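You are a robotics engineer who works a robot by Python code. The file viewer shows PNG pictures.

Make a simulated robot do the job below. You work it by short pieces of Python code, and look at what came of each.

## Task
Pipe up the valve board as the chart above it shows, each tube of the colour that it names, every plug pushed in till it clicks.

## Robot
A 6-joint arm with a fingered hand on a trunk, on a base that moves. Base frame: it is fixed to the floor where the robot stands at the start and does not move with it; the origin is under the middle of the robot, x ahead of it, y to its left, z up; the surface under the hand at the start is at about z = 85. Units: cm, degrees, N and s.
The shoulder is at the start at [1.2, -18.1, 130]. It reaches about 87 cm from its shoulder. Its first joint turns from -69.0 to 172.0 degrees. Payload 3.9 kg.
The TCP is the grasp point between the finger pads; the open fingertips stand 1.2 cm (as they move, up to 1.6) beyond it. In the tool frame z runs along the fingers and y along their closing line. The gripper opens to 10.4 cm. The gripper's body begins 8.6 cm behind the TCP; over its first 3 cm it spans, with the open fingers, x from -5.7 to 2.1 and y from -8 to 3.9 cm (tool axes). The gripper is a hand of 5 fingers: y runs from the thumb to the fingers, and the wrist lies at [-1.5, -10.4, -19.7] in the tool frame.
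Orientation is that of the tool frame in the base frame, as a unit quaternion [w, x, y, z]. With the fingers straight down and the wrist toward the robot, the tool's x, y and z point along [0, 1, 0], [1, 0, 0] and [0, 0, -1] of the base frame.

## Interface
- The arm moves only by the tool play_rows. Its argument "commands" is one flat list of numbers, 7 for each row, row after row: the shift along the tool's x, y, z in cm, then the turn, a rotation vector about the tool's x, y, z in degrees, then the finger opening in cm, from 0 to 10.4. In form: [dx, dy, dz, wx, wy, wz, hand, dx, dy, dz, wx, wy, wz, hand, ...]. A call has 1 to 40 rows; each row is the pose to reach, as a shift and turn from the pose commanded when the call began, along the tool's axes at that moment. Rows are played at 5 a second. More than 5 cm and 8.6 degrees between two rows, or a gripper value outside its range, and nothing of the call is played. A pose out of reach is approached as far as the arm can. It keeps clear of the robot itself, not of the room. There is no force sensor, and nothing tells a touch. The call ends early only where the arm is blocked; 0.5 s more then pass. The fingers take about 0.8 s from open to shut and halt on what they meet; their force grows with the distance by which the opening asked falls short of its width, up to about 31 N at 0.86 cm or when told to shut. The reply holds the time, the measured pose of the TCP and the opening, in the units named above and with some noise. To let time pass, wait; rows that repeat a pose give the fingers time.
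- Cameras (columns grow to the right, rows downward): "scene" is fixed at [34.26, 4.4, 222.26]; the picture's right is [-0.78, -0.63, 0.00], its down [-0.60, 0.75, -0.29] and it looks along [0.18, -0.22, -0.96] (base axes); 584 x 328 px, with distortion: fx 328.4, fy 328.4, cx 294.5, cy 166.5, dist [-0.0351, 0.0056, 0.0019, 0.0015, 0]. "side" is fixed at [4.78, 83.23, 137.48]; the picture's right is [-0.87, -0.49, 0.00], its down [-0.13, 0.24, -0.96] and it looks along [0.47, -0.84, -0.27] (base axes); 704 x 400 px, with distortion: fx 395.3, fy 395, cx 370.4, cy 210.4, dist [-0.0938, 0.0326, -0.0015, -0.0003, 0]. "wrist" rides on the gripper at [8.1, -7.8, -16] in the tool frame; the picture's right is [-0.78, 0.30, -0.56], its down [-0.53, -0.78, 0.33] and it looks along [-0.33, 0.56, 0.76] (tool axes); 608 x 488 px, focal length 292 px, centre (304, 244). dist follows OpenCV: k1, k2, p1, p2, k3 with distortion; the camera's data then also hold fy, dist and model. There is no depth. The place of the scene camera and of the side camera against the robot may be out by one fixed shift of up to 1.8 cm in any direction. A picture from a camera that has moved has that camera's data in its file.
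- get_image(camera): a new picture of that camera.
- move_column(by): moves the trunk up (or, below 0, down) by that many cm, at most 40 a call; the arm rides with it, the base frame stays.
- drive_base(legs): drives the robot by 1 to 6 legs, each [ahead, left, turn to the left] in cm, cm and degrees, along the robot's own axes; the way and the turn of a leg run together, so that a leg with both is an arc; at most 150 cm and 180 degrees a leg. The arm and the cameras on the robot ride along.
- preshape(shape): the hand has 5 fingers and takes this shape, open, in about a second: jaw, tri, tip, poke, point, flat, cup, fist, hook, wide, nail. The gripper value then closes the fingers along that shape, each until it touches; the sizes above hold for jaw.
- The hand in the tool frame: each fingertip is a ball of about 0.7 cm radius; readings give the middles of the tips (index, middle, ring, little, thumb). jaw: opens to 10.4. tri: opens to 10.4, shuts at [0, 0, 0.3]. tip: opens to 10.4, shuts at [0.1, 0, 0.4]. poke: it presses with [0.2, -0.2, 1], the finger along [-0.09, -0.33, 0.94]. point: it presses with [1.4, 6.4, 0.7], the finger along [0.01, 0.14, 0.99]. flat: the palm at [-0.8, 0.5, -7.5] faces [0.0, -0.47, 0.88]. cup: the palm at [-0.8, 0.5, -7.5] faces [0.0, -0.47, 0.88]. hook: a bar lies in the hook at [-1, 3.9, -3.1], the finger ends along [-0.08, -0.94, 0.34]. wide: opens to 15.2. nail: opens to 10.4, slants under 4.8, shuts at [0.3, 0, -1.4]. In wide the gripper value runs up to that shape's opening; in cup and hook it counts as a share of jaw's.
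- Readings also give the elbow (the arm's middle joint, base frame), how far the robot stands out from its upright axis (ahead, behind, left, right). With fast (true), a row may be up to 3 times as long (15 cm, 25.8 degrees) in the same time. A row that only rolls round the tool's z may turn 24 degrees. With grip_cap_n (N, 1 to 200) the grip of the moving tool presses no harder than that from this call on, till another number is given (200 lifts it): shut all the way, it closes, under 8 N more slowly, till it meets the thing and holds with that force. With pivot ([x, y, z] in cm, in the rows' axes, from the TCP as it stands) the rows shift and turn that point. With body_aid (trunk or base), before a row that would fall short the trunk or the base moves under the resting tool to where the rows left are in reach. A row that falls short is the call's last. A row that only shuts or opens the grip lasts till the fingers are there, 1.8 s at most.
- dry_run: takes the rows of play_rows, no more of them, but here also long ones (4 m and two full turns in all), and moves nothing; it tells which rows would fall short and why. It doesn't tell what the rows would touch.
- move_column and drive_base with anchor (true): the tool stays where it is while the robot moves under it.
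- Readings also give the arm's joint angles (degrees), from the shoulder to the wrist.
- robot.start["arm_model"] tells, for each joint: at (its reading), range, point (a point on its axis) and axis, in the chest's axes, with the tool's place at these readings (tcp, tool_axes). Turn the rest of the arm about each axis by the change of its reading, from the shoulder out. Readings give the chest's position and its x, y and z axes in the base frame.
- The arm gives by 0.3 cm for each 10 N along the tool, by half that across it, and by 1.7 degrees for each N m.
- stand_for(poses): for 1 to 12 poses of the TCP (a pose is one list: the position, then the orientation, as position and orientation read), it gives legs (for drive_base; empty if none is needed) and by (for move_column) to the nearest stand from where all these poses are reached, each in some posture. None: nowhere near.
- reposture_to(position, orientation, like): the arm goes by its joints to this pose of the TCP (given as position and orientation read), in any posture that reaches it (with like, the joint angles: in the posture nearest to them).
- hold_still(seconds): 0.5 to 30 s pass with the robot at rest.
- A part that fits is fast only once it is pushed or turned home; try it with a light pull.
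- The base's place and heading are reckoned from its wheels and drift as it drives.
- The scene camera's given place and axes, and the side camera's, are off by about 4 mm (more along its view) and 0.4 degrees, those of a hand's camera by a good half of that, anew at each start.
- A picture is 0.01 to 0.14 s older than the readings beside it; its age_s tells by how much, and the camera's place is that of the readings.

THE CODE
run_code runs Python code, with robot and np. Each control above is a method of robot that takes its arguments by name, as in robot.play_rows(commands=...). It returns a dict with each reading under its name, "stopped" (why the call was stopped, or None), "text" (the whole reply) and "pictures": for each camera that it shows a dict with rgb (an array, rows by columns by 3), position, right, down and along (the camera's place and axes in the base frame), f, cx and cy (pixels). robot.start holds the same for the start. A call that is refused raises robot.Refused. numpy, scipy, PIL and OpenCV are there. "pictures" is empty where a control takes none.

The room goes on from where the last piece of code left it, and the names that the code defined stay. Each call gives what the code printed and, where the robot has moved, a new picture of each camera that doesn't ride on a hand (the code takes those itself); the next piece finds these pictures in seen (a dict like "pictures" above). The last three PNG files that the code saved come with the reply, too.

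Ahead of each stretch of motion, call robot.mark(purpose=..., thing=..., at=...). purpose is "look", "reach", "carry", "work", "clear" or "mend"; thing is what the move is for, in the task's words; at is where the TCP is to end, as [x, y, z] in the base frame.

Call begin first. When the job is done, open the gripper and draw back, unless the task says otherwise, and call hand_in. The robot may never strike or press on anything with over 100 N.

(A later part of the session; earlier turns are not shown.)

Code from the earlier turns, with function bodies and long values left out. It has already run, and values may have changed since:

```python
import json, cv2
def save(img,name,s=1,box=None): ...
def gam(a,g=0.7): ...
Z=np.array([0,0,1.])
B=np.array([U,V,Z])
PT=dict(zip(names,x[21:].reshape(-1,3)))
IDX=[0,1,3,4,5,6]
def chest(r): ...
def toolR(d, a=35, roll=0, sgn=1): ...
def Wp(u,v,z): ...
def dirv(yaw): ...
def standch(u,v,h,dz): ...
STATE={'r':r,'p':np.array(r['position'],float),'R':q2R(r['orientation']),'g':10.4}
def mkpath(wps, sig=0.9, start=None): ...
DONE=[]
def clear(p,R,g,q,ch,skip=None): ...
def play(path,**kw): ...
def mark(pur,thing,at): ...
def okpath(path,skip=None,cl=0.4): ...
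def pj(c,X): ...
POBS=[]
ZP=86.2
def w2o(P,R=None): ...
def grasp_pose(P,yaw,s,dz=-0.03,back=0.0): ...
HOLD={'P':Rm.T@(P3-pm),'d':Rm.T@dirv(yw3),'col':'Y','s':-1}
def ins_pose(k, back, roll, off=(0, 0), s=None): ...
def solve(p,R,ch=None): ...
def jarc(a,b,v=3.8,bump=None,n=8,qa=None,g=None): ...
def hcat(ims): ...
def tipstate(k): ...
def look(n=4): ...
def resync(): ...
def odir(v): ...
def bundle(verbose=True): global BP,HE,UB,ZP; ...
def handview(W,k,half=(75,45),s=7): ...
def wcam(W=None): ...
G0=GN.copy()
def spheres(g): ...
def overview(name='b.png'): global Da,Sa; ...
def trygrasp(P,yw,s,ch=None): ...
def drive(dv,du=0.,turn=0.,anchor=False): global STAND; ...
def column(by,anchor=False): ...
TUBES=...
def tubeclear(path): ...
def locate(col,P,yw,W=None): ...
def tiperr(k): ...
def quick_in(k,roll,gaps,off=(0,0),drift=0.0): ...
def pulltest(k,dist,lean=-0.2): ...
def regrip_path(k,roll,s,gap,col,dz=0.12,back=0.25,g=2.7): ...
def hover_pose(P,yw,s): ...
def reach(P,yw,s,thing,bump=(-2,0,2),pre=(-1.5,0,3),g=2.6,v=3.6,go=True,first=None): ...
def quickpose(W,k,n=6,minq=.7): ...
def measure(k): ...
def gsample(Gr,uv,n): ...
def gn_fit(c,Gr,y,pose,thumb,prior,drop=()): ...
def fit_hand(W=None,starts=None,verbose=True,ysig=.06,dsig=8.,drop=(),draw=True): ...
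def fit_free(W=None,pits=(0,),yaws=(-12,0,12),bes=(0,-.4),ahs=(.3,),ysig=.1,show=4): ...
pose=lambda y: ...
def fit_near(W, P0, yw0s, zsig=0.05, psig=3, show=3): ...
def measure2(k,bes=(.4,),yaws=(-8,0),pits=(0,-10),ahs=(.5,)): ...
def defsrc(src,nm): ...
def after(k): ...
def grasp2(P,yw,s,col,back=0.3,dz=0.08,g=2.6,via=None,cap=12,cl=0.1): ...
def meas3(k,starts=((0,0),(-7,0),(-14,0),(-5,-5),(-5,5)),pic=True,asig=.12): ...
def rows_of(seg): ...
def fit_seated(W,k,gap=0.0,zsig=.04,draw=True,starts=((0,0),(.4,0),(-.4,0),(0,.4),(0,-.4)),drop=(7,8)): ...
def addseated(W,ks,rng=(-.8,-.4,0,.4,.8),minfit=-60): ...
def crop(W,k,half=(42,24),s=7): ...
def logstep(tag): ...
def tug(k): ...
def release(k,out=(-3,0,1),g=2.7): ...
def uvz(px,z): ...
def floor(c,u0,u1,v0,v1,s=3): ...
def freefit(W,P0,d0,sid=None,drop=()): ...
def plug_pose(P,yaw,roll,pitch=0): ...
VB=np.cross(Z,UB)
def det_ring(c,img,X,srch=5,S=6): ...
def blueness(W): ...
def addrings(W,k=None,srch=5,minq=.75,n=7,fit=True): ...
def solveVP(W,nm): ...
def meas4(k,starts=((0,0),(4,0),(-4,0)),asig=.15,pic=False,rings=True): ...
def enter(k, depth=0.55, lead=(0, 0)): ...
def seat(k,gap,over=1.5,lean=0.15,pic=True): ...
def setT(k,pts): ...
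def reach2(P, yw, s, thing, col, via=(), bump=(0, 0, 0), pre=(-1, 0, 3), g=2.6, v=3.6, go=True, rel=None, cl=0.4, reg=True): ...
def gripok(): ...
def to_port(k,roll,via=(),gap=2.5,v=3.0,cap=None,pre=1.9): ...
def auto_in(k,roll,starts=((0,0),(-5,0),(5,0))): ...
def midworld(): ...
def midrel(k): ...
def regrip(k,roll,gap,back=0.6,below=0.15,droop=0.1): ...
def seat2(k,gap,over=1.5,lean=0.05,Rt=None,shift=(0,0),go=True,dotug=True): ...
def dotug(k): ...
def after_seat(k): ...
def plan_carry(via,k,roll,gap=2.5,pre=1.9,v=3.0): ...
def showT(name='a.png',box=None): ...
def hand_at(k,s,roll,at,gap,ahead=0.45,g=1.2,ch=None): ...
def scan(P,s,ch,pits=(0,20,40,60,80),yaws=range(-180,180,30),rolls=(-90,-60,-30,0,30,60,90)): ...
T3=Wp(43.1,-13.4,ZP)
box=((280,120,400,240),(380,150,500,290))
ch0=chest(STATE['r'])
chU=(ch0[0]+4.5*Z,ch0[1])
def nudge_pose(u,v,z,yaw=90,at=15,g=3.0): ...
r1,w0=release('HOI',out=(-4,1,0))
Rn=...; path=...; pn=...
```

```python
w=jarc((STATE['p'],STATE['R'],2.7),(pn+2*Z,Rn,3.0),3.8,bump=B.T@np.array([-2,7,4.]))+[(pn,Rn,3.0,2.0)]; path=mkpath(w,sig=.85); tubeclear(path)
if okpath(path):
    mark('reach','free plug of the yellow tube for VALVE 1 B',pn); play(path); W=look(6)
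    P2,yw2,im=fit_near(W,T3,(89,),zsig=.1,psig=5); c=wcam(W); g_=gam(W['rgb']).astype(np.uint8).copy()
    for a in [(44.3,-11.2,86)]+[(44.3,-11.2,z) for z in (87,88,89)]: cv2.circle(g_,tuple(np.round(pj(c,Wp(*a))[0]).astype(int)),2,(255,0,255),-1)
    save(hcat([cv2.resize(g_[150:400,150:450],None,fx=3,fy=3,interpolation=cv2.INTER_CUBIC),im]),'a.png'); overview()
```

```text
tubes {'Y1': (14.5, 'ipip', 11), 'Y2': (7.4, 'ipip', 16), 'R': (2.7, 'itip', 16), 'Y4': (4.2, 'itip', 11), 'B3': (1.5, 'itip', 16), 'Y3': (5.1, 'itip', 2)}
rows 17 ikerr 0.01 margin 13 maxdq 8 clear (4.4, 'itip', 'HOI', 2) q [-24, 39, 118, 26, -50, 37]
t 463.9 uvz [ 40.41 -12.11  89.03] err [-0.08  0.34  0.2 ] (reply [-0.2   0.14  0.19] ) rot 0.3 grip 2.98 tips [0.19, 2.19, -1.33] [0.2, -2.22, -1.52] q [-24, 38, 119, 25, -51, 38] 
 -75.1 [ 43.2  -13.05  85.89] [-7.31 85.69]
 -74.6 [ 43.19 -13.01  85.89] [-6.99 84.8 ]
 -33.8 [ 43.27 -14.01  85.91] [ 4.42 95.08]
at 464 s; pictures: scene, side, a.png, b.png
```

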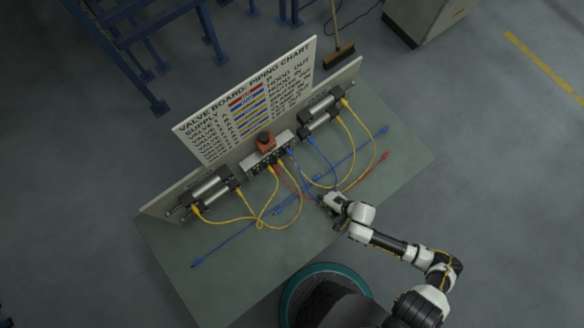

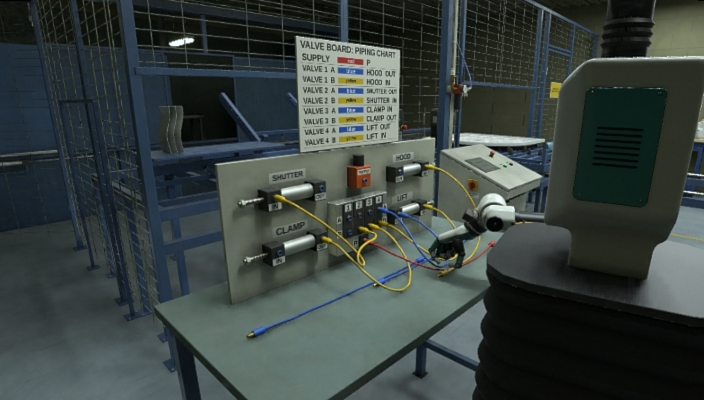

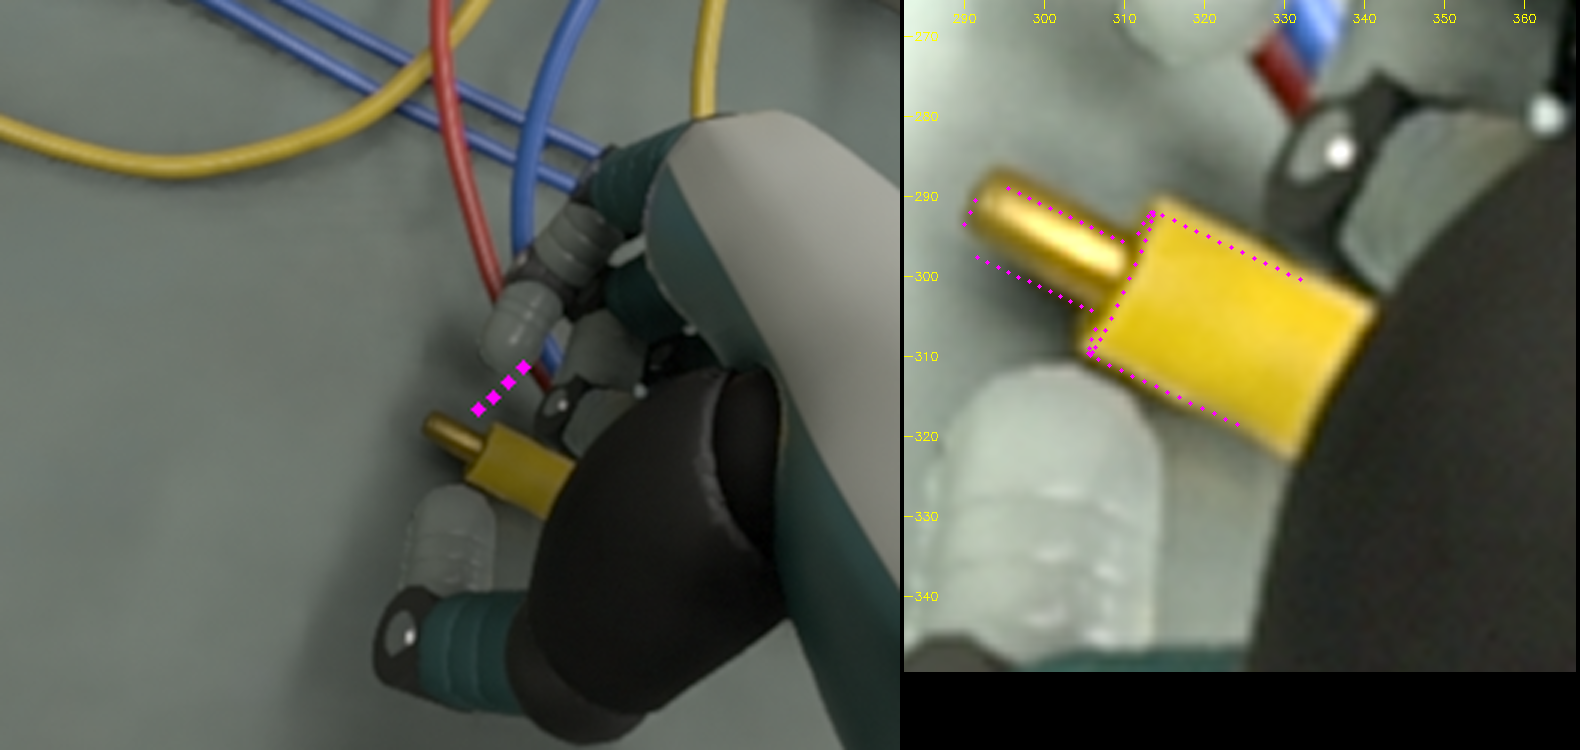

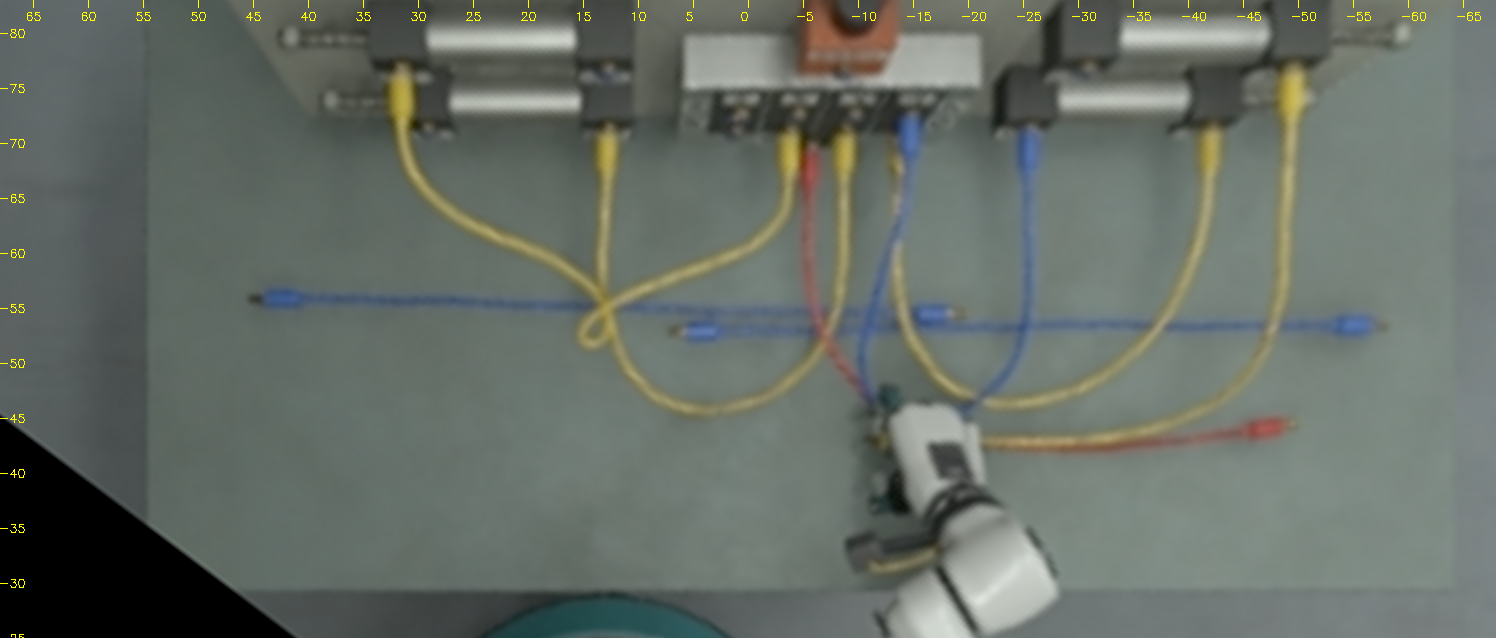

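```python
resync(); pts=[(44.55,-10.8,87.2,1.4),(44.55,-10.8,86.05,0.9),(44.3,-10.85,86.0,0.5),(42.6,-11.4,86.0,1.0),(39.9,-12.3,86.0,1.2)]
w=[nudge_pose(u,v,z)+(3.0,sp) for u,v,z,sp in pts]; hv,Rg=hover_pose(Wp(38.6,-13.3,ZP),100,1)
w+=[nudge_pose(40.3,-12.5,87.6)+(3.0,1.2),(hv+odir(dirv(100))*0.8,Rg,2.6,1.5)]
path=mkpath(w,sig=0.55); tubeclear(path); qs(path,3)
if okpath(path):
    mark('work','nudge the free yellow plug clear of the red tube',w[4][0]); play(path); W=look(6); overview()
    P1,yw1,im1=locate('Y',Wp(38.6,-13.3,ZP),100,W); save(hcat([gam(W['rgb']).astype(np.uint8),im1]),'a.png')
```

```text
tubes {'Y1': (16.2, 'ipip', 0), 'Y2': (6.1, 'ipip', 3), 'R': (-0.4, 'mpip', 4), 'Y4': (2.5, 'lpip', 3), 'B3': (-0.9, 'ipip', 5), 'Y3': (0.9, 'lpip', 7)}
[[-23, 38, 118, 26, -51, 37], [-20, 33, 111, 27, -48, 30], [-25, 34, 112, 26, -45, 32], [-32, 40, 116, 24, -40, 39], [-36, 64, 110, 71, -21, 18]]
rows 14 ikerr 0.01 margin 15 maxdq 23 clear (1.4, 'mdip', 'table', 5) q [-36, 65, 109, 76, -20, 14]
t 467.8 uvz [ 37.79 -17.33  87.5 ] err [ 0.15 -0.25 -0.17] (reply [ 0.15 -0.03 -0.09] ) rot 0.2 grip 2.63 tips [0.19, 1.97, -1.35] [0.17, -2.14, -1.52] q [-37, 65, 110, 74, -20, 16] 
plug [ 39.65 -14.72  85.87] yaw 106.8 off 0.91 rms 0.15
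at 468 s; pictures: scene, side, b.png, a.png
```

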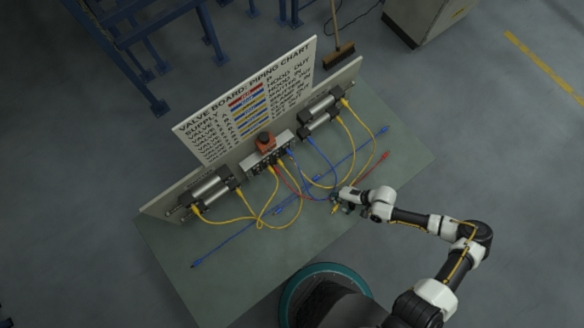

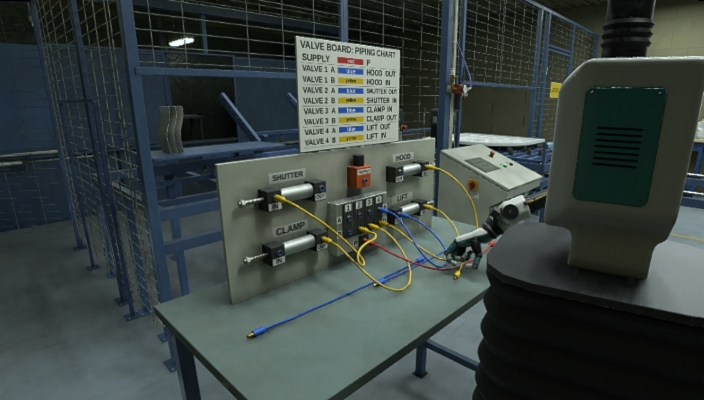

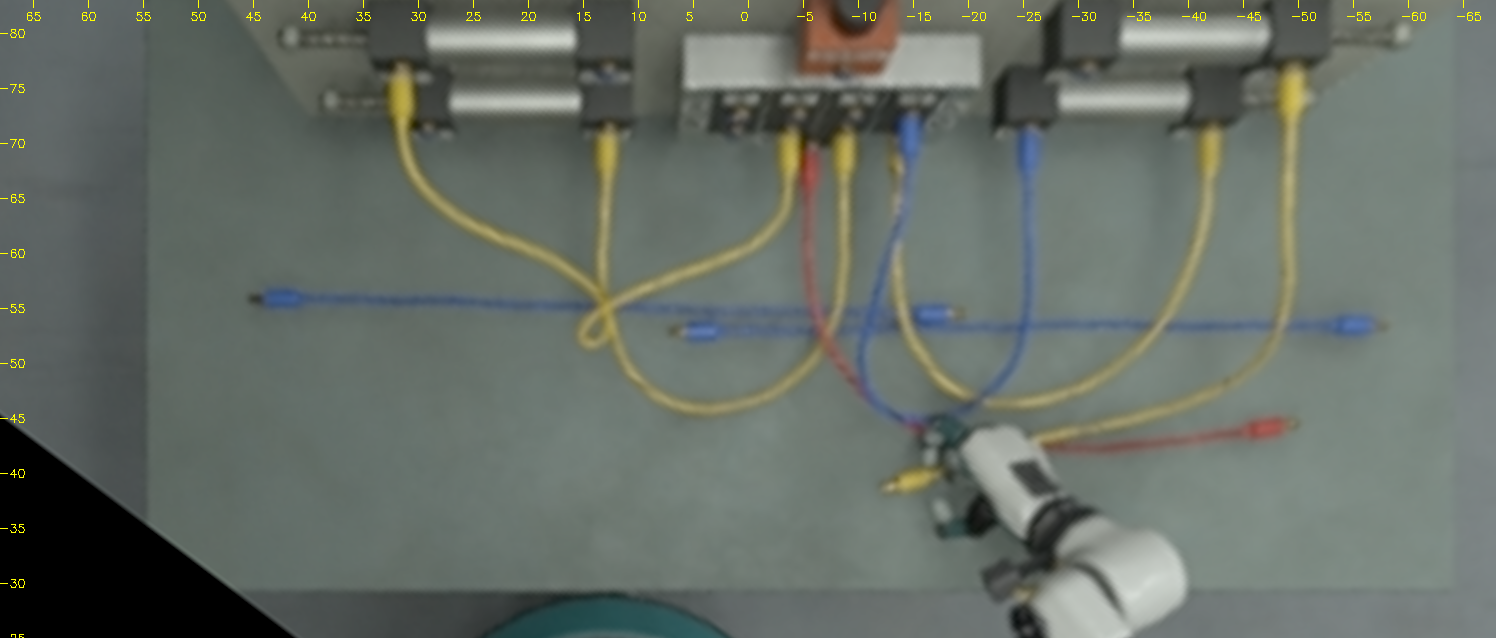

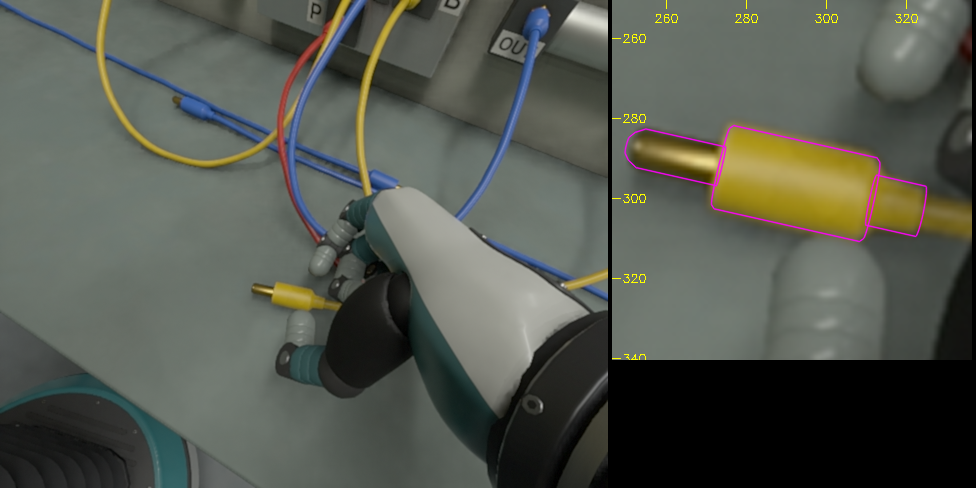

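```python
P2,yw2,im=fit_near(W,P1,(yw1,),zsig=.05,psig=3); Pg=(P1+P2)/2; ywg=(yw1+yw2)/2
mark('reach','free plug of the yellow tube for VALVE 1 B',grasp_pose(Pg,ywg,1,0,0.45)[0])
im2=grasp2(Pg,ywg,1,'Y',back=0.5,dz=0.05,g=2.4); WG=STATE['W']
print(gripok(),HOLD); save(im2,'a.png')
TUBES.pop('Y3',None); k='1B'; ROLL=13; resync(); p0,R0=STATE['p'],STATE['R']
via=[(p0+2*Z-0.5*odir(UB),R0,0,1.4),PP(41,-10,93,78,3,0),PP(47,-3,100,42,8,0),PP(55,1.5,102,12,12,0),PP(60.5,2.3,99.5,0,13,0,2.0)]
path=plan_carry(via,k,ROLL,gap=2.6,pre=0.5); qs(path)
```

```text
-80.8 [ 39.68 -14.68  85.82] [ -0.48 106.9 ]
 -80.6 [ 39.67 -14.66  85.82] [ -1.49 106.5 ]
 -51.7 [ 39.88 -15.35  85.86] [  2.26 109.07]
rows 6 ikerr 0.01 margin 16 maxdq 9 clear (0.8, 'lpip', 'table', 4) q [-24, 54, 100, 86, -35, -8]
t 470.3 uvz [ 38.15 -16.63  84.77] err [-0.25  0.07  0.27] (reply [-0.22 -0.04  0.17] ) rot 0.3 grip 1.02 tips [0.28, 1.1, -1.39] [0.31, -1.5, -1.41] q [-26, 55, 102, 84, -34, -6] 
expected ahead 0.30 below 0.30 side 0.36 half-width 1.30
  fit -81.0 [ 0.48 -0.11 -0.96] pitch -0.1 yaw -3.2 |  fit -81.0 [ 0.48 -0.11 -0.95] pitch 0.8 yaw -2.7 | below tips 0.30 ahead 0.37
True {'P': array([ 0.48, -0.11, -0.96]), 'd': array([ 0.88, -0.06,  0.47]), 'col': 'Y', 's': 1, 'fit': np.float64(-81.0103888971524), 'ah': np.float64(0.30469560817529057)}
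tubes {'Y1': (-0.5, 'rpip', 21), 'Y2': (4.4, 'ipip', 21), 'R': (0.0, 'rpip', 0), 'Y4': (2.3, 'lpip', 0), 'B3': (0.5, 'ipip', 0)}
rows 22 ikerr 0.01 margin 2 maxdq 21 clear (1.1, 'lpip', 'table', 0) q [34, -9, 66, -39, -87, 119]
dry: would fall short: row 15, 16, 17, 18, 19, 20, 21, 22 (row 15: the arm would meet the robot's body; short by 1.5 cm and 5.0 degrees; another posture of the arm reaches the last pose; with body_aid the robot looks for a place from which the rows are in reach)
fingertips at the last pose, as now bent (
False [[38.0, -17.0, 86.0], [38.0, -16.0, 89.0], [40.0, -12.0, 93.0], [44.0, -7.0, 97.0], [48.0, -3.0, 100.0], [55.0, -0.0, 101.0], [60.0, 0.0, 99.0], [62.0, 0.0, 97.0]]
[[-25, 56, 101, 86, -34, -7], [-29, 60, 106, 84, -30, 0], [-34, 57, 115, 51, -27, 38], [-30, 46, 122, 26, -42, 63], [-19, 29, 126, 13, -65, 68], [-5, 9, 125, -4, -82, 68], [6, -4, 117, -22, -89, 74], [16, -10, 104, -34, -91, 87], [23, -11, 90, -39, -91, 101], [30, -10, 76, -39, -89, 113], [34, -9, 66, -39, -87, 119]]
at 470 s; pictures: scene, side, a.png
```

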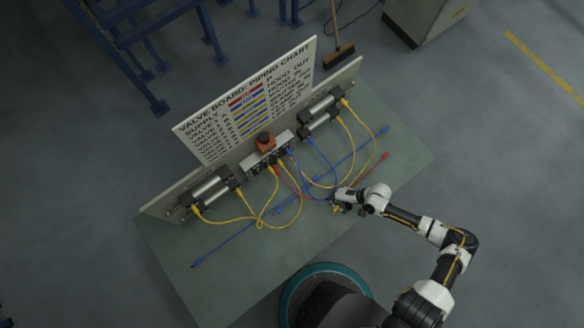

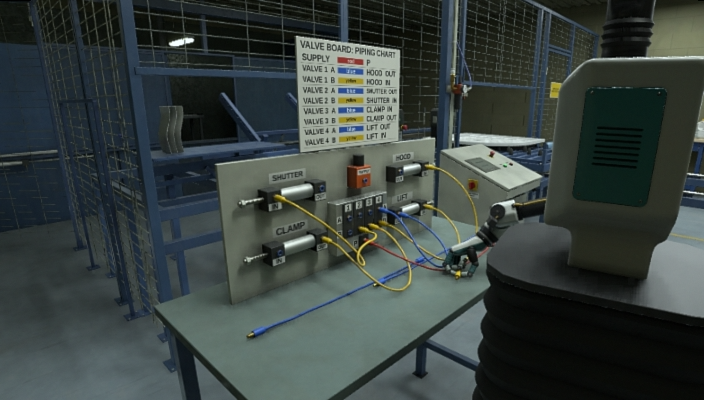

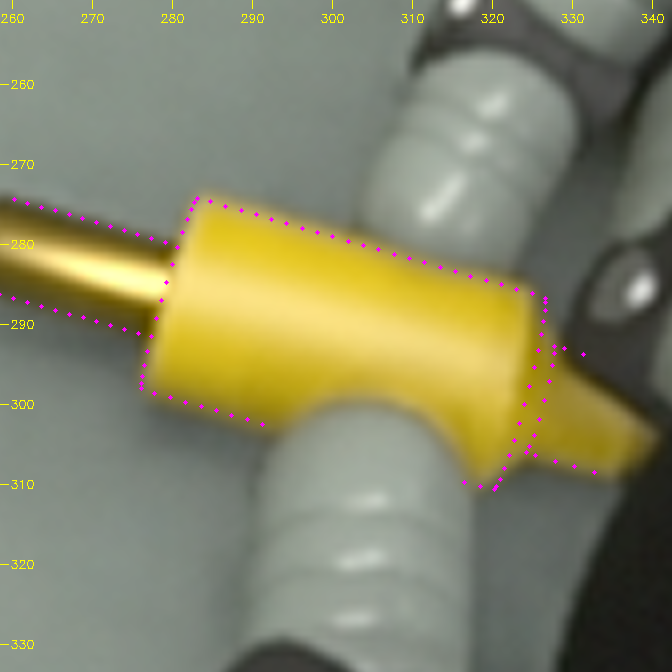

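```python
print(base_uv())
for st in [(-1.7,24,12),(-1.7,28,12),(-1.7,32,12),(-1.7,26,18)]:
    ch=standch(*st,4.5); o=[]
    for at,gap in ((28,3),(20,-.2),(12,-.2)):
        R=toolR(UB,at,13,1); p,R=w2o(PT['1B']-(gap+1.8)*UB-R@G0,R); q,m=solve(p,R,ch); o.append((int(m),np.round(q[IDX]).astype(int).tolist()))
    print(st,o)
dl=drive_delta(-1.7,27,11.8); pa=PP(44,-1,97,55,5,0); pp,Rp=pre_pose(pa[0],pa[1],*dl); print(dl); ride(pp,Rp,1,*dl)
path=plan([(p0+2*Z-0.5*odir(UB),R0,0,1.4),PP(40.5,-15,92,85,2,0),(pp,Rp,0,3.0)]); qs(path)
```

```text
(np.float64(-1.7063067478004181), np.float64(12.722661564405884), np.float64(11.8))
(-1.7, 24, 12) [(27, [28, 6, 77, -24, -86, 110]), (24, [39, 7, 61, -22, -87, 106]), (20, [44, 7, 53, -20, -90, 101])]
(-1.7, 28, 12) [(29, [27, 11, 78, -19, -85, 110]), (25, [38, 11, 62, -18, -86, 104]), (20, [44, 11, 53, -17, -89, 99])]
(-1.7, 32, 12) [(31, [26, 17, 77, -13, -84, 109]), (24, [38, 16, 61, -14, -84, 103]), (19, [44, 15, 52, -14, -87, 97])]
(-1.7, 26, 18) [(25, [22, 17, 84, -15, -89, 115]), (24, [33, 16, 69, -14, -90, 108]), (20, [38, 16, 62, -13, -94, 102])]
(np.float64(14.277338435594116), np.float64(0.006306747800418178), np.float64(0.0))
ride {'Y1': 11.6, 'Y2': 9.1, 'R': 8.0, 'Y4': 7.2, 'B3': 4.8, 'box': 11.1}
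tubes {'Y1': (19.9, 'itip', 10), 'Y2': (10.7, 'ipip', 0), 'R': (0.0, 'rpip', 0), 'Y4': (2.3, 'lpip', 0), 'B3': (0.5, 'ipip', 0)}
rows 12 ikerr 0.01 margin 15 maxdq 25 clear (1.1, 'lpip', 'table', 0) q [-33, 58, 123, 13, -50, 102]
True [[39.0, -15.0, 86.0], [39.0, -15.0, 89.0], [41.0, -15.0, 93.0], [44.0, -15.0, 96.0]]
[[-25, 56, 101, 86, -34, -7], [-29, 60, 105, 85, -30, -1], [-38, 64, 112, 57, -20, 37], [-41, 64, 115, 22, -23, 81], [-38, 63, 120, 13, -37, 100], [-33, 59, 123, 13, -49, 102]]
at 470 s; pictures: scene, side
```

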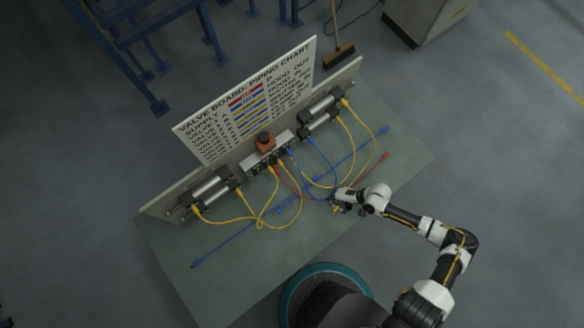

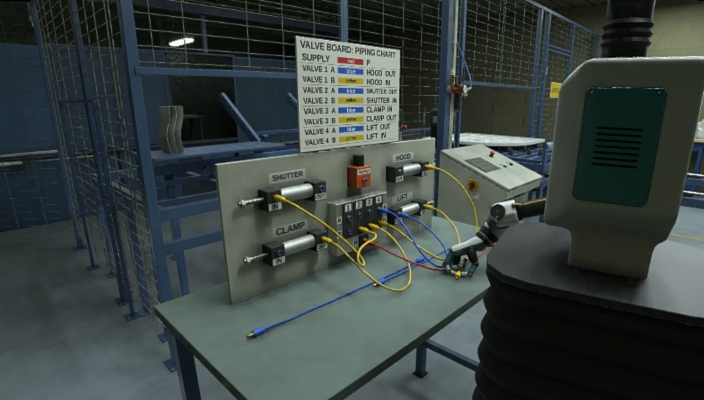

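```python
dl=drive_delta(-1.7,25.7,11.8); pa=PP(45,1.5,97.5,55,5,0); pp,Rp=pre_pose(pa[0],pa[1],*dl); ride(pp,Rp,1,*dl)
path=plan([(p0+1.8*Z+0.5*odir(VB),R0,0,1.4),PP(41.5,-12,91.5,86,2,0),(pp,Rp,0,3.0)]); qs(path)
if path:
    mark('carry','yellow plug to VALVE 1 B',ins_pose(k,2.6,ROLL)[0]); play(path,grip_cap_n=24); drive(*dl)
    W=look(6); nm=addrings(W,srch=12,minq=.85); im=fit_hand(starts=[(0,0),(-6,0),(-6,5)]); save(hcat([gam(W['rgb']).astype(np.uint8),im]),'a.png'); overview()
```

```text
ride {'Y1': 9.8, 'Y2': 8.7, 'R': 8.0, 'Y4': 6.8, 'B3': 4.4, 'box': 11.6}
tubes {'Y1': (16.4, 'itip', 10), 'Y2': (9.6, 'itip', 6), 'R': (0.0, 'rpip', 0), 'Y4': (2.3, 'lpip', 0), 'B3': (0.5, 'ipip', 0)}
rows 12 ikerr 0.01 margin 19 maxdq 19 clear (1.1, 'lpip', 'table', 0) q [-20, 40, 125, 13, -64, 83]
True [[39.0, -15.0, 86.0], [40.0, -13.0, 89.0], [42.0, -11.0, 93.0], [45.0, -11.0, 97.0]]
[[-25, 55, 101, 86, -34, -7], [-28, 58, 105, 82, -31, 0], [-31, 56, 113, 53, -29, 35], [-30, 51, 119, 29, -38, 64], [-25, 45, 123, 18, -53, 79], [-20, 40, 125, 13, -63, 83]]
t 473.1 uvz [ 44.02 -13.07  96.07] err [ 0.05 -0.   -0.03] (reply [ 0.03  0.01 -0.12] ) rot 0.4 grip 0.79 tips [0.28, 1.0, -1.28] [0.32, -1.4, -1.5] q [-19, 38, 125, 13, -65, 82] 
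drove [-1.84 25.47  0.  ] -1.9 tcp [43.89 -0.55 95.82] 
W84 1B(0.8,-0.7 q0.95 n120)
  fit -85.2 [ 0.49 -0.09 -0.96] pitch -2.2 yaw -2.5 |  fit -85.2 [ 0.49 -0.09 -0.95] pitch -1.8 yaw -2.3 | below tips 0.31 ahead 0.36
at 475 s; pictures: scene, side, a.png, b.png
```

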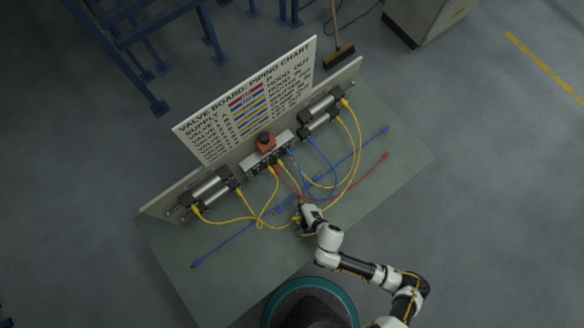

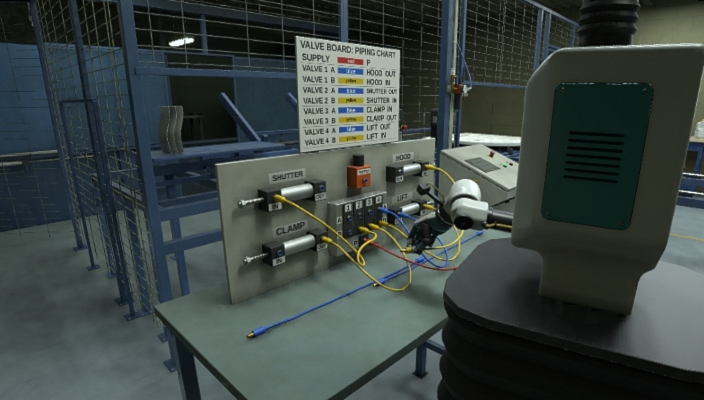

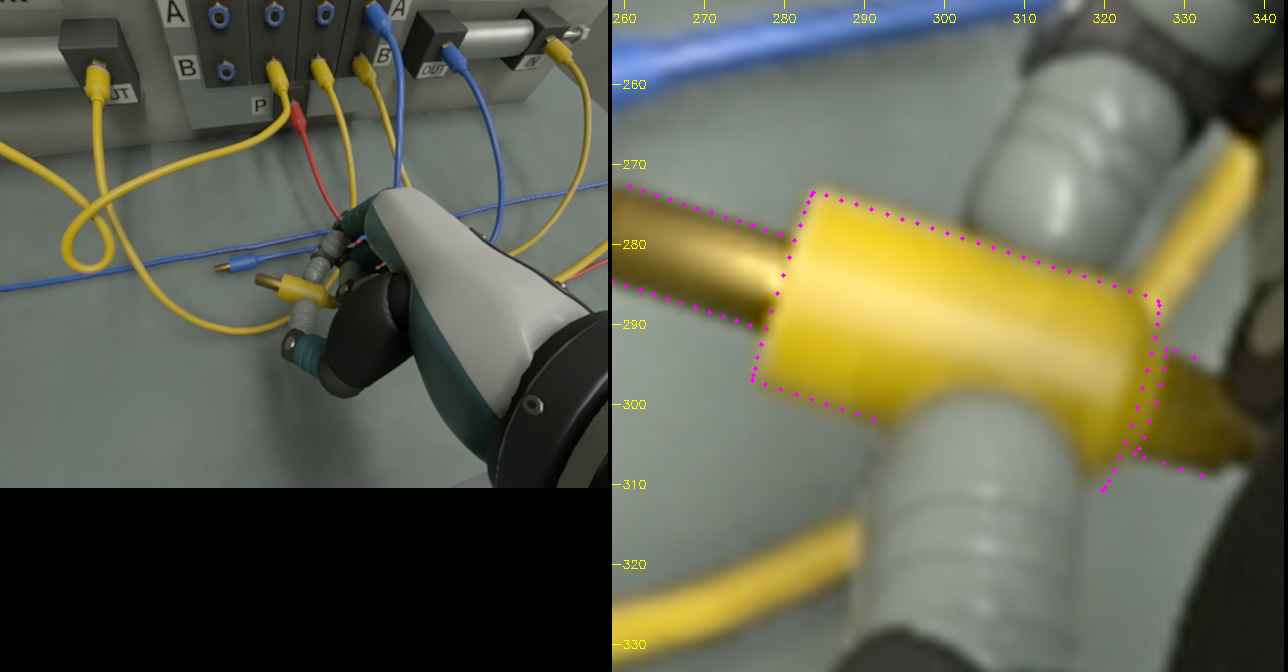

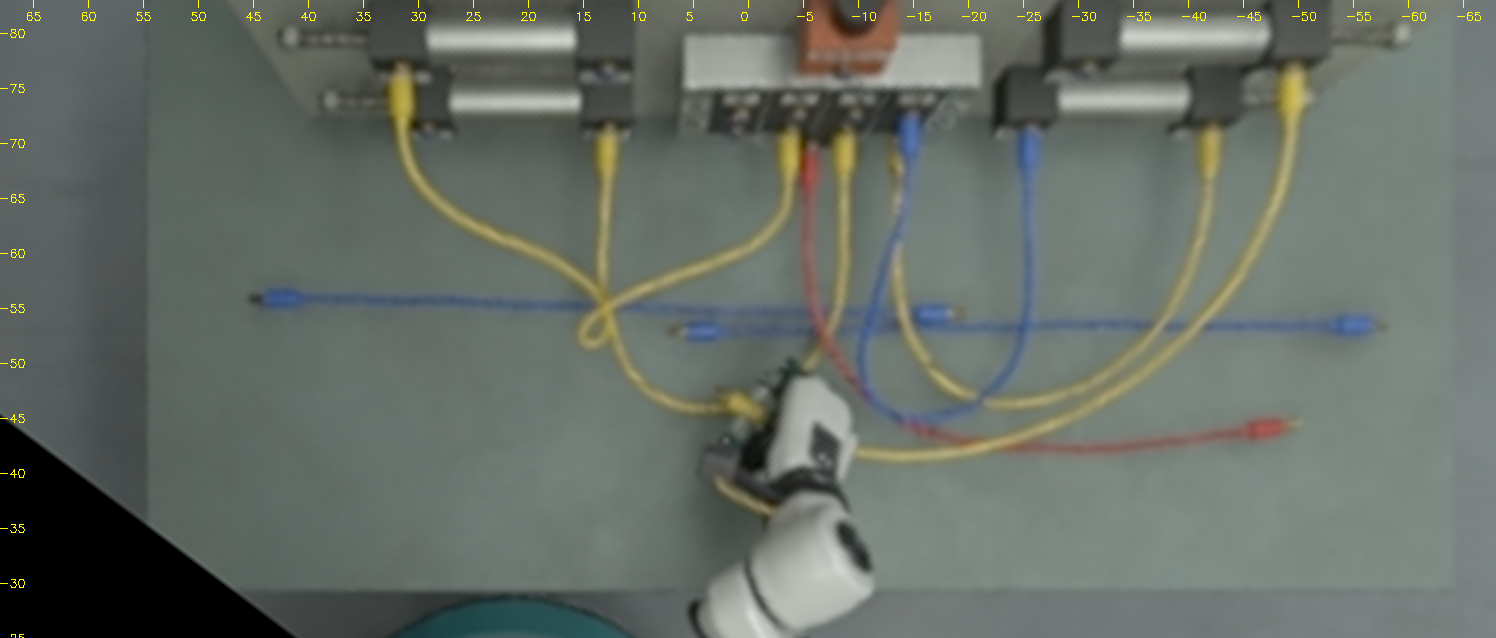

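```python
ims=addseated(W,['CLO'],rng=(-.3,0,.3),minfit=-60); bundle(); resync()
via=[PP(50,2.5,102,30,9,0),PP(56.5,2.5,102.5,8,12,0),PP(61,2.3,99.6,0,13,0,2.0)]
path=plan_carry(via,k,ROLL,gap=2.7,pre=0.4); qs(path)
if to_port(k,ROLL,via,gap=2.7,pre=0.4,cap=28):
    W=look(8); nm=addrings(W,srch=6,minq=.88)
    if any(o[0]==nm for o in POBS): bundle()
    im=fit_hand(W,starts=[(0,0),(-5,0),(-10,0),(-5,5),(0,5)],dsig=4); tipstate(k); save(hcat([handview(W,k,(62,38),7),im[60:620,60:620]]),'a.png'); save(hcat([gam(W['rgb']).astype(np.uint8),sidezoom(k,n=12)]),'c.png')
```

```text
CLO fit -91 [ 0.27 -0.18  0.02] [-0.27  0.2 ]
rms 0.53 HE [-0.13  0.04  0.2   0.01 -0.12 -0.13] sd [0.03 0.02 0.04 0.04 0.03 0.04] board [  0.12  67.35  -4.66   4.61 101.53  97.03  92.32 112.23  17.52  32.53  97.64 112.66   0.04] SO [1.46, 1.94, 1.26] ZP 85.87 lastVP [-0.   -0.04 -0.07 -0.05  0.01  0.01] viewrms [0.3, 0.3, 0.3, 0.3]
tubes {'Y1': (-0.4, 'rpip', 13), 'Y2': (4.4, 'ipip', 13), 'R': (5.3, 'rpip', 13), 'Y4': (8.1, 'ipip', 13), 'B3': (6.8, 'rpip', 0)}
rows 14 ikerr 0.00 margin 20 maxdq 8 clear (1.5, 'ipip', '2B', 12) q [32, 7, 71, -23, -88, 111]
True [[44.0, -1.0, 97.0], [47.0, 0.0, 100.0], [53.0, 1.0, 102.0], [59.0, 0.0, 100.0], [62.0, 0.0, 97.0]]
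[[-20, 40, 124, 14, -63, 83], [-11, 32, 123, 9, -75, 84], [2, 19, 119, -3, -89, 86], [13, 12, 108, -14, -95, 93], [22, 9, 94, -20, -95, 102], [28, 7, 80, -23, -90, 109], [32, 7, 71, -23, -88, 111]]
tubes {'Y1': (-0.4, 'rpip', 13), 'Y2': (4.4, 'ipip', 13), 'R': (5.3, 'rpip', 13), 'Y4': (8.1, 'ipip', 13), 'B3': (6.8, 'rpip', 0)}
rows 14 ikerr 0.00 margin 20 maxdq 8 clear (1.5, 'ipip', '2B', 12) q [32, 7, 71, -23, -88, 111]
t 479.1 uvz [62.38  0.47 95.99] err [0.09 0.19 0.02] (reply [ 0.08  0.34 -0.1 ] ) rot 0.2 grip 0.72 tips [0.44, 1.07, -1.26] [0.3, -1.34, -1.45] q [32, 6, 72, -24, -88, 111] 
W85 1B(-1.5,0.3 q0.93 n88) 1A(-2.7,0.3 q0.90 n170) 2A(-2.2,-0.5 q0.94 n128) 3A(-1.8,-1.3 q0.95 n104)
rms 0.53 HE [-0.13  0.04  0.21  0.01 -0.11 -0.14] sd [0.03 0.02 0.04 0.04 0.03 0.04] board [  0.12  67.36  -4.64   4.62 101.53  97.02  92.31 112.22  17.52  32.54  97.63 112.66   0.04] SO [1.39, 1.91, 1.14] ZP 85.86 lastVP [ 0.02  0.01  0.12  0.05  0.06 -0.03] viewrms [0.3, 0.3, 0.5, 0.6]
  fit -81.5 [ 0.53 -0.06 -0.93] pitch -4.0 yaw -2.4 |  fit -81.4 [ 0.55 -0.07 -0.95] pitch -5.7 yaw -3.3 | below tips 0.32 ahead 0.31
tip rel port (in,left,up) [-0.95  0.05 -0.02] gap face-mouth 2.65 dir yaw -0.7 pitch 1.6
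at 479 s; pictures: scene, side, a.png, c.png
```

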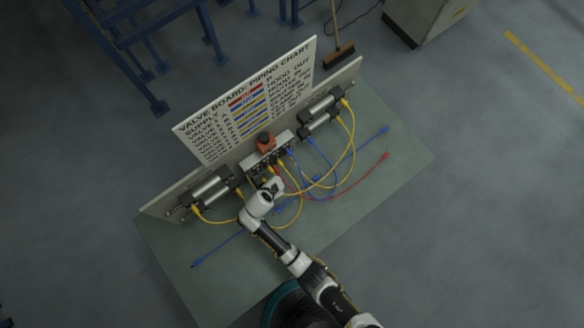

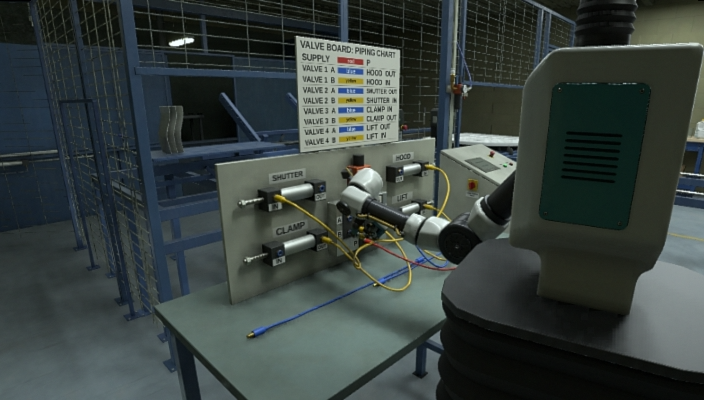

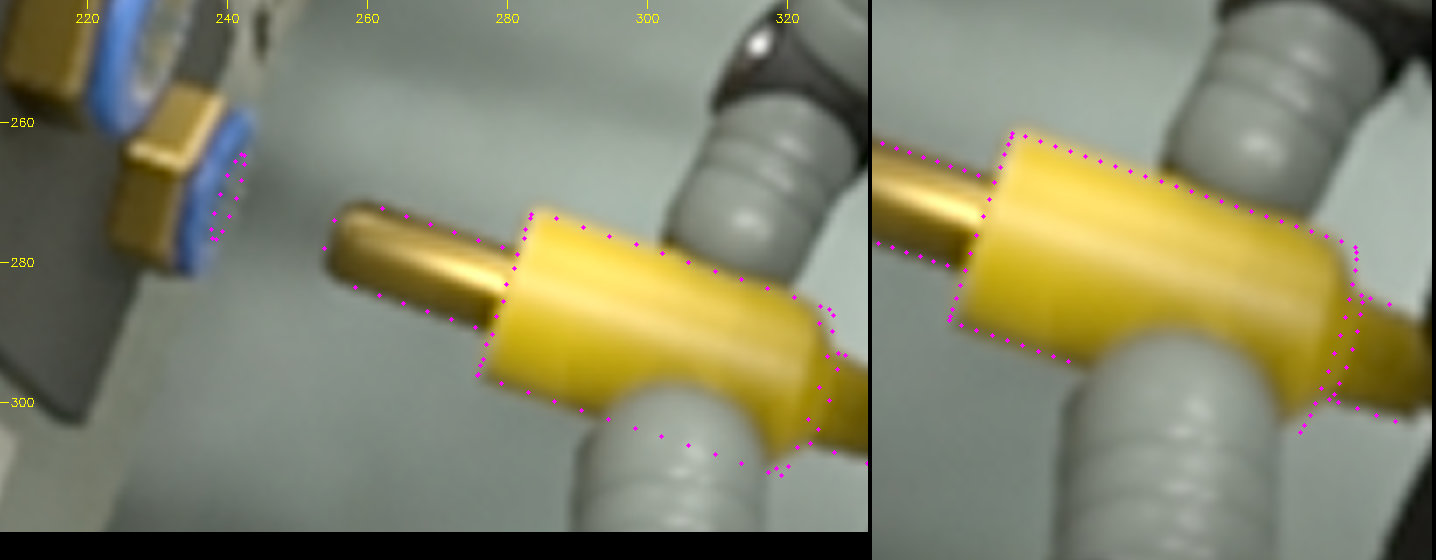

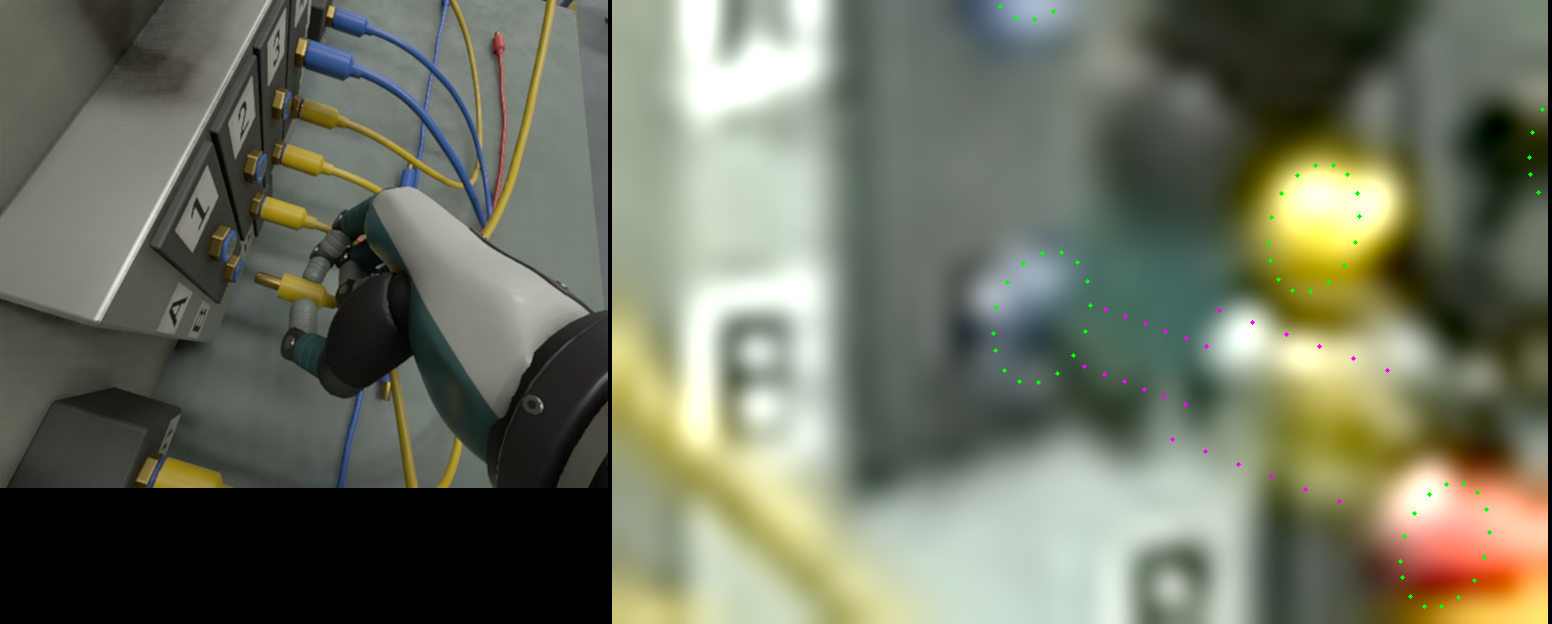

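```python
mark('work','plug into VALVE 1 B',ins_pose(k,0,ROLL)[0]); enter(k,0.48,lead=(0.0,-0.04)); state1(k,dsig=2,rings=False,asig=.3)
```

```text
t 480.1 uvz [63.61  0.28 95.91] err [-0.19 -0.1   0.07] (reply [-0.27  0.08  0.11] ) rot 0.3 grip 0.72 tips [0.27, 0.98, -1.33] [0.3, -1.34, -1.45] q [34, 6, 68, -24, -87, 112] 
  fit -83.4 [ 0.57 -0.12 -1.02] pitch -3.9 yaw -3.3 | below tips 0.21 ahead 0.41
tip rel port (in,left,up) [ 0.3  -0.03  0.14] gap face-mouth 1.40 dir yaw -0.0 pitch 1.6
('in', 63.78, -0.23, 0.0012) [-3.18  0.01  0.28]
at 480 s; pictures: scene, side, a.png
```

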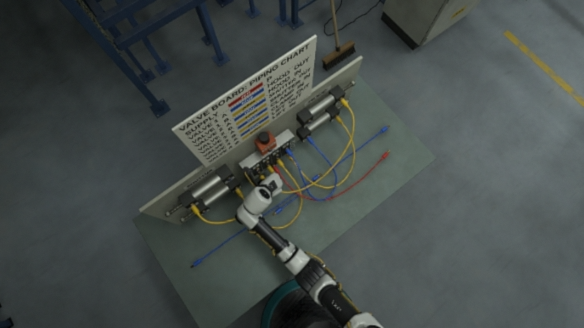

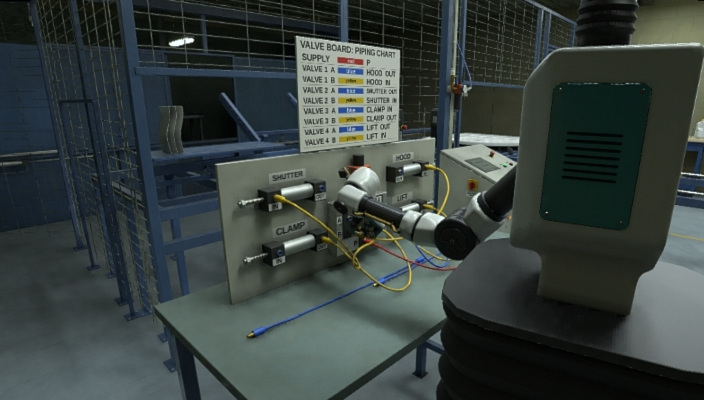

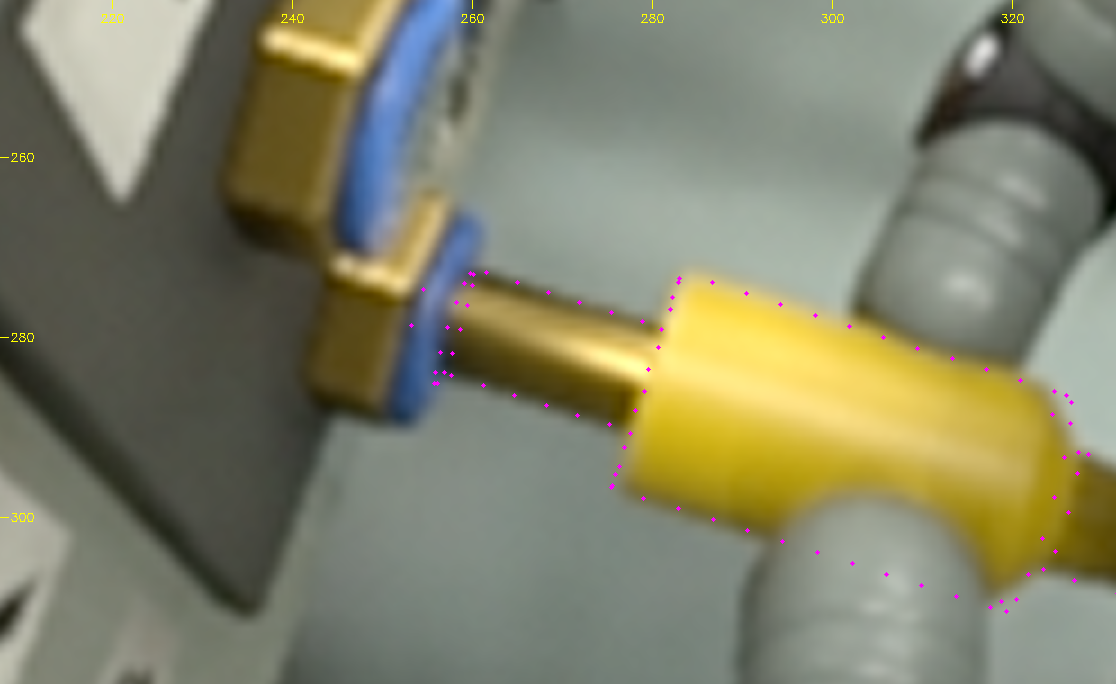

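```python
if goin(k,0.6,shift=(0.03,-0.06)): state1(k,dsig=3,rings=False,asig=.3)
```

```text
rows 2 ikerr 0.00 margin 26 maxdq 3 clear (0.0, 'ipip', '2B', 1) q [36, 7, 64, -23, -85, 112]
t 480.8 uvz [64.23  0.42 95.84] err [-0.17  0.02  0.06] (reply [-0.28  0.16  0.04] ) rot 0.3 grip 0.55 tips [0.27, 0.98, -1.33] [0.3, -1.34, -1.45] q [36, 6, 65, -24, -86, 112] 
  fit -72.3 [ 0.54 -0.11 -0.95] pitch -4.3 yaw -3.7 | below tips 0.30 ahead 0.41
tip rel port (in,left,up) [0.92 0.15 0.02] gap face-mouth 0.77 dir yaw 0.2 pitch 2.0
('in', 64.38, -0.23, 0.001) [-2.57  0.16  0.21]
at 481 s; pictures: scene, side, a.png
```

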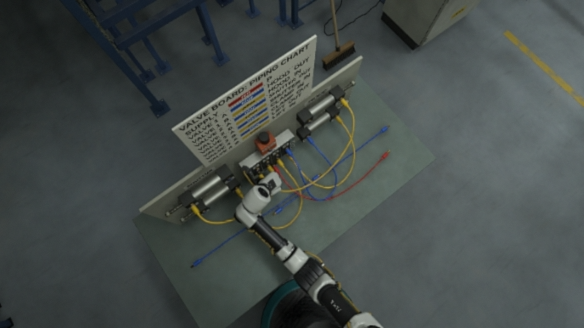

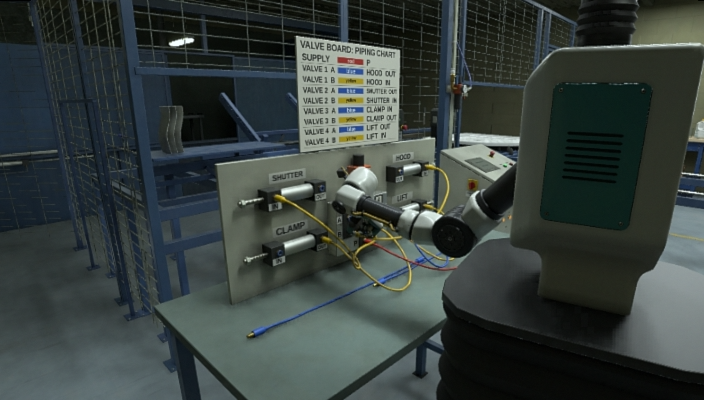

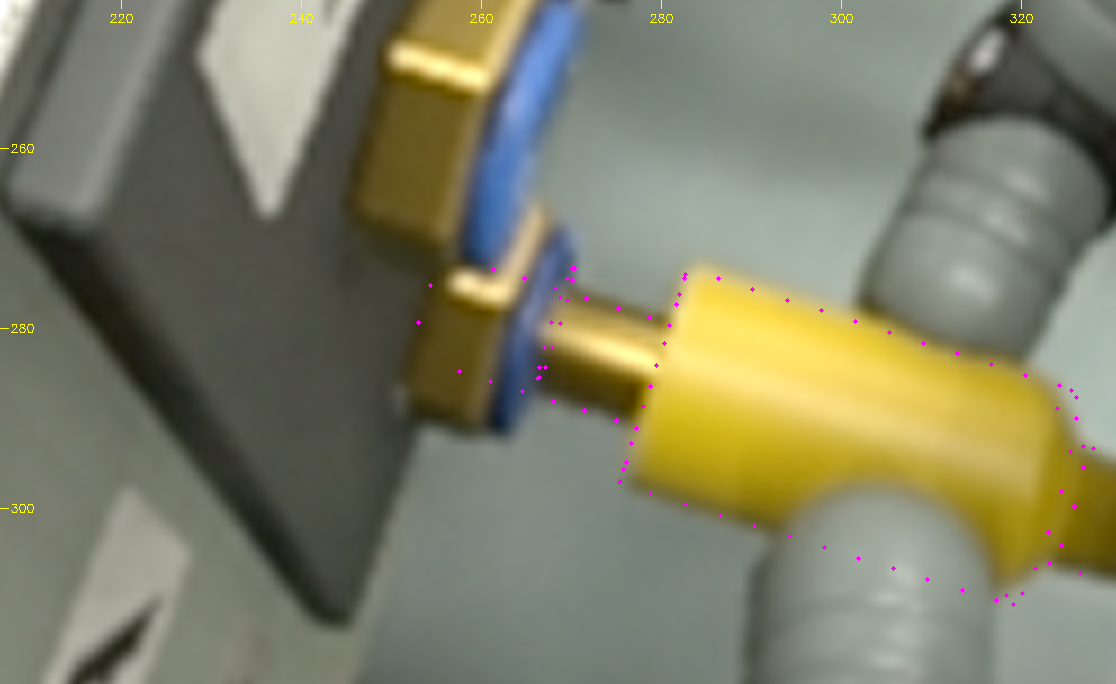

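```python
DONE.remove('2B'); print(seat3(k,0.8,centre=(0.16,-0.03))); DONE.append('2B')
```

```text
rows 9 ikerr 0.00 margin 24 maxdq 3 clear (1.3, 'cam', 'sh', 3) q [38, 7, 60, -24, -83, 113]
t 482.7 uvz [64.81  0.4  95.93] err [-0.92 -0.13  0.17] (reply [-1.19  0.02  0.26] ) rot 1.3 grip 0.57 tips [0.27, 0.98, -1.33] [0.23, -1.3, -1.51] q [37, 6, 61, -25, -85, 114] 
('press', 65.7, -1.05, -0.0029) tips rel port [-2.04  0.16  0.3 ]
True
at 483 s; pictures: scene, side, a.png
```

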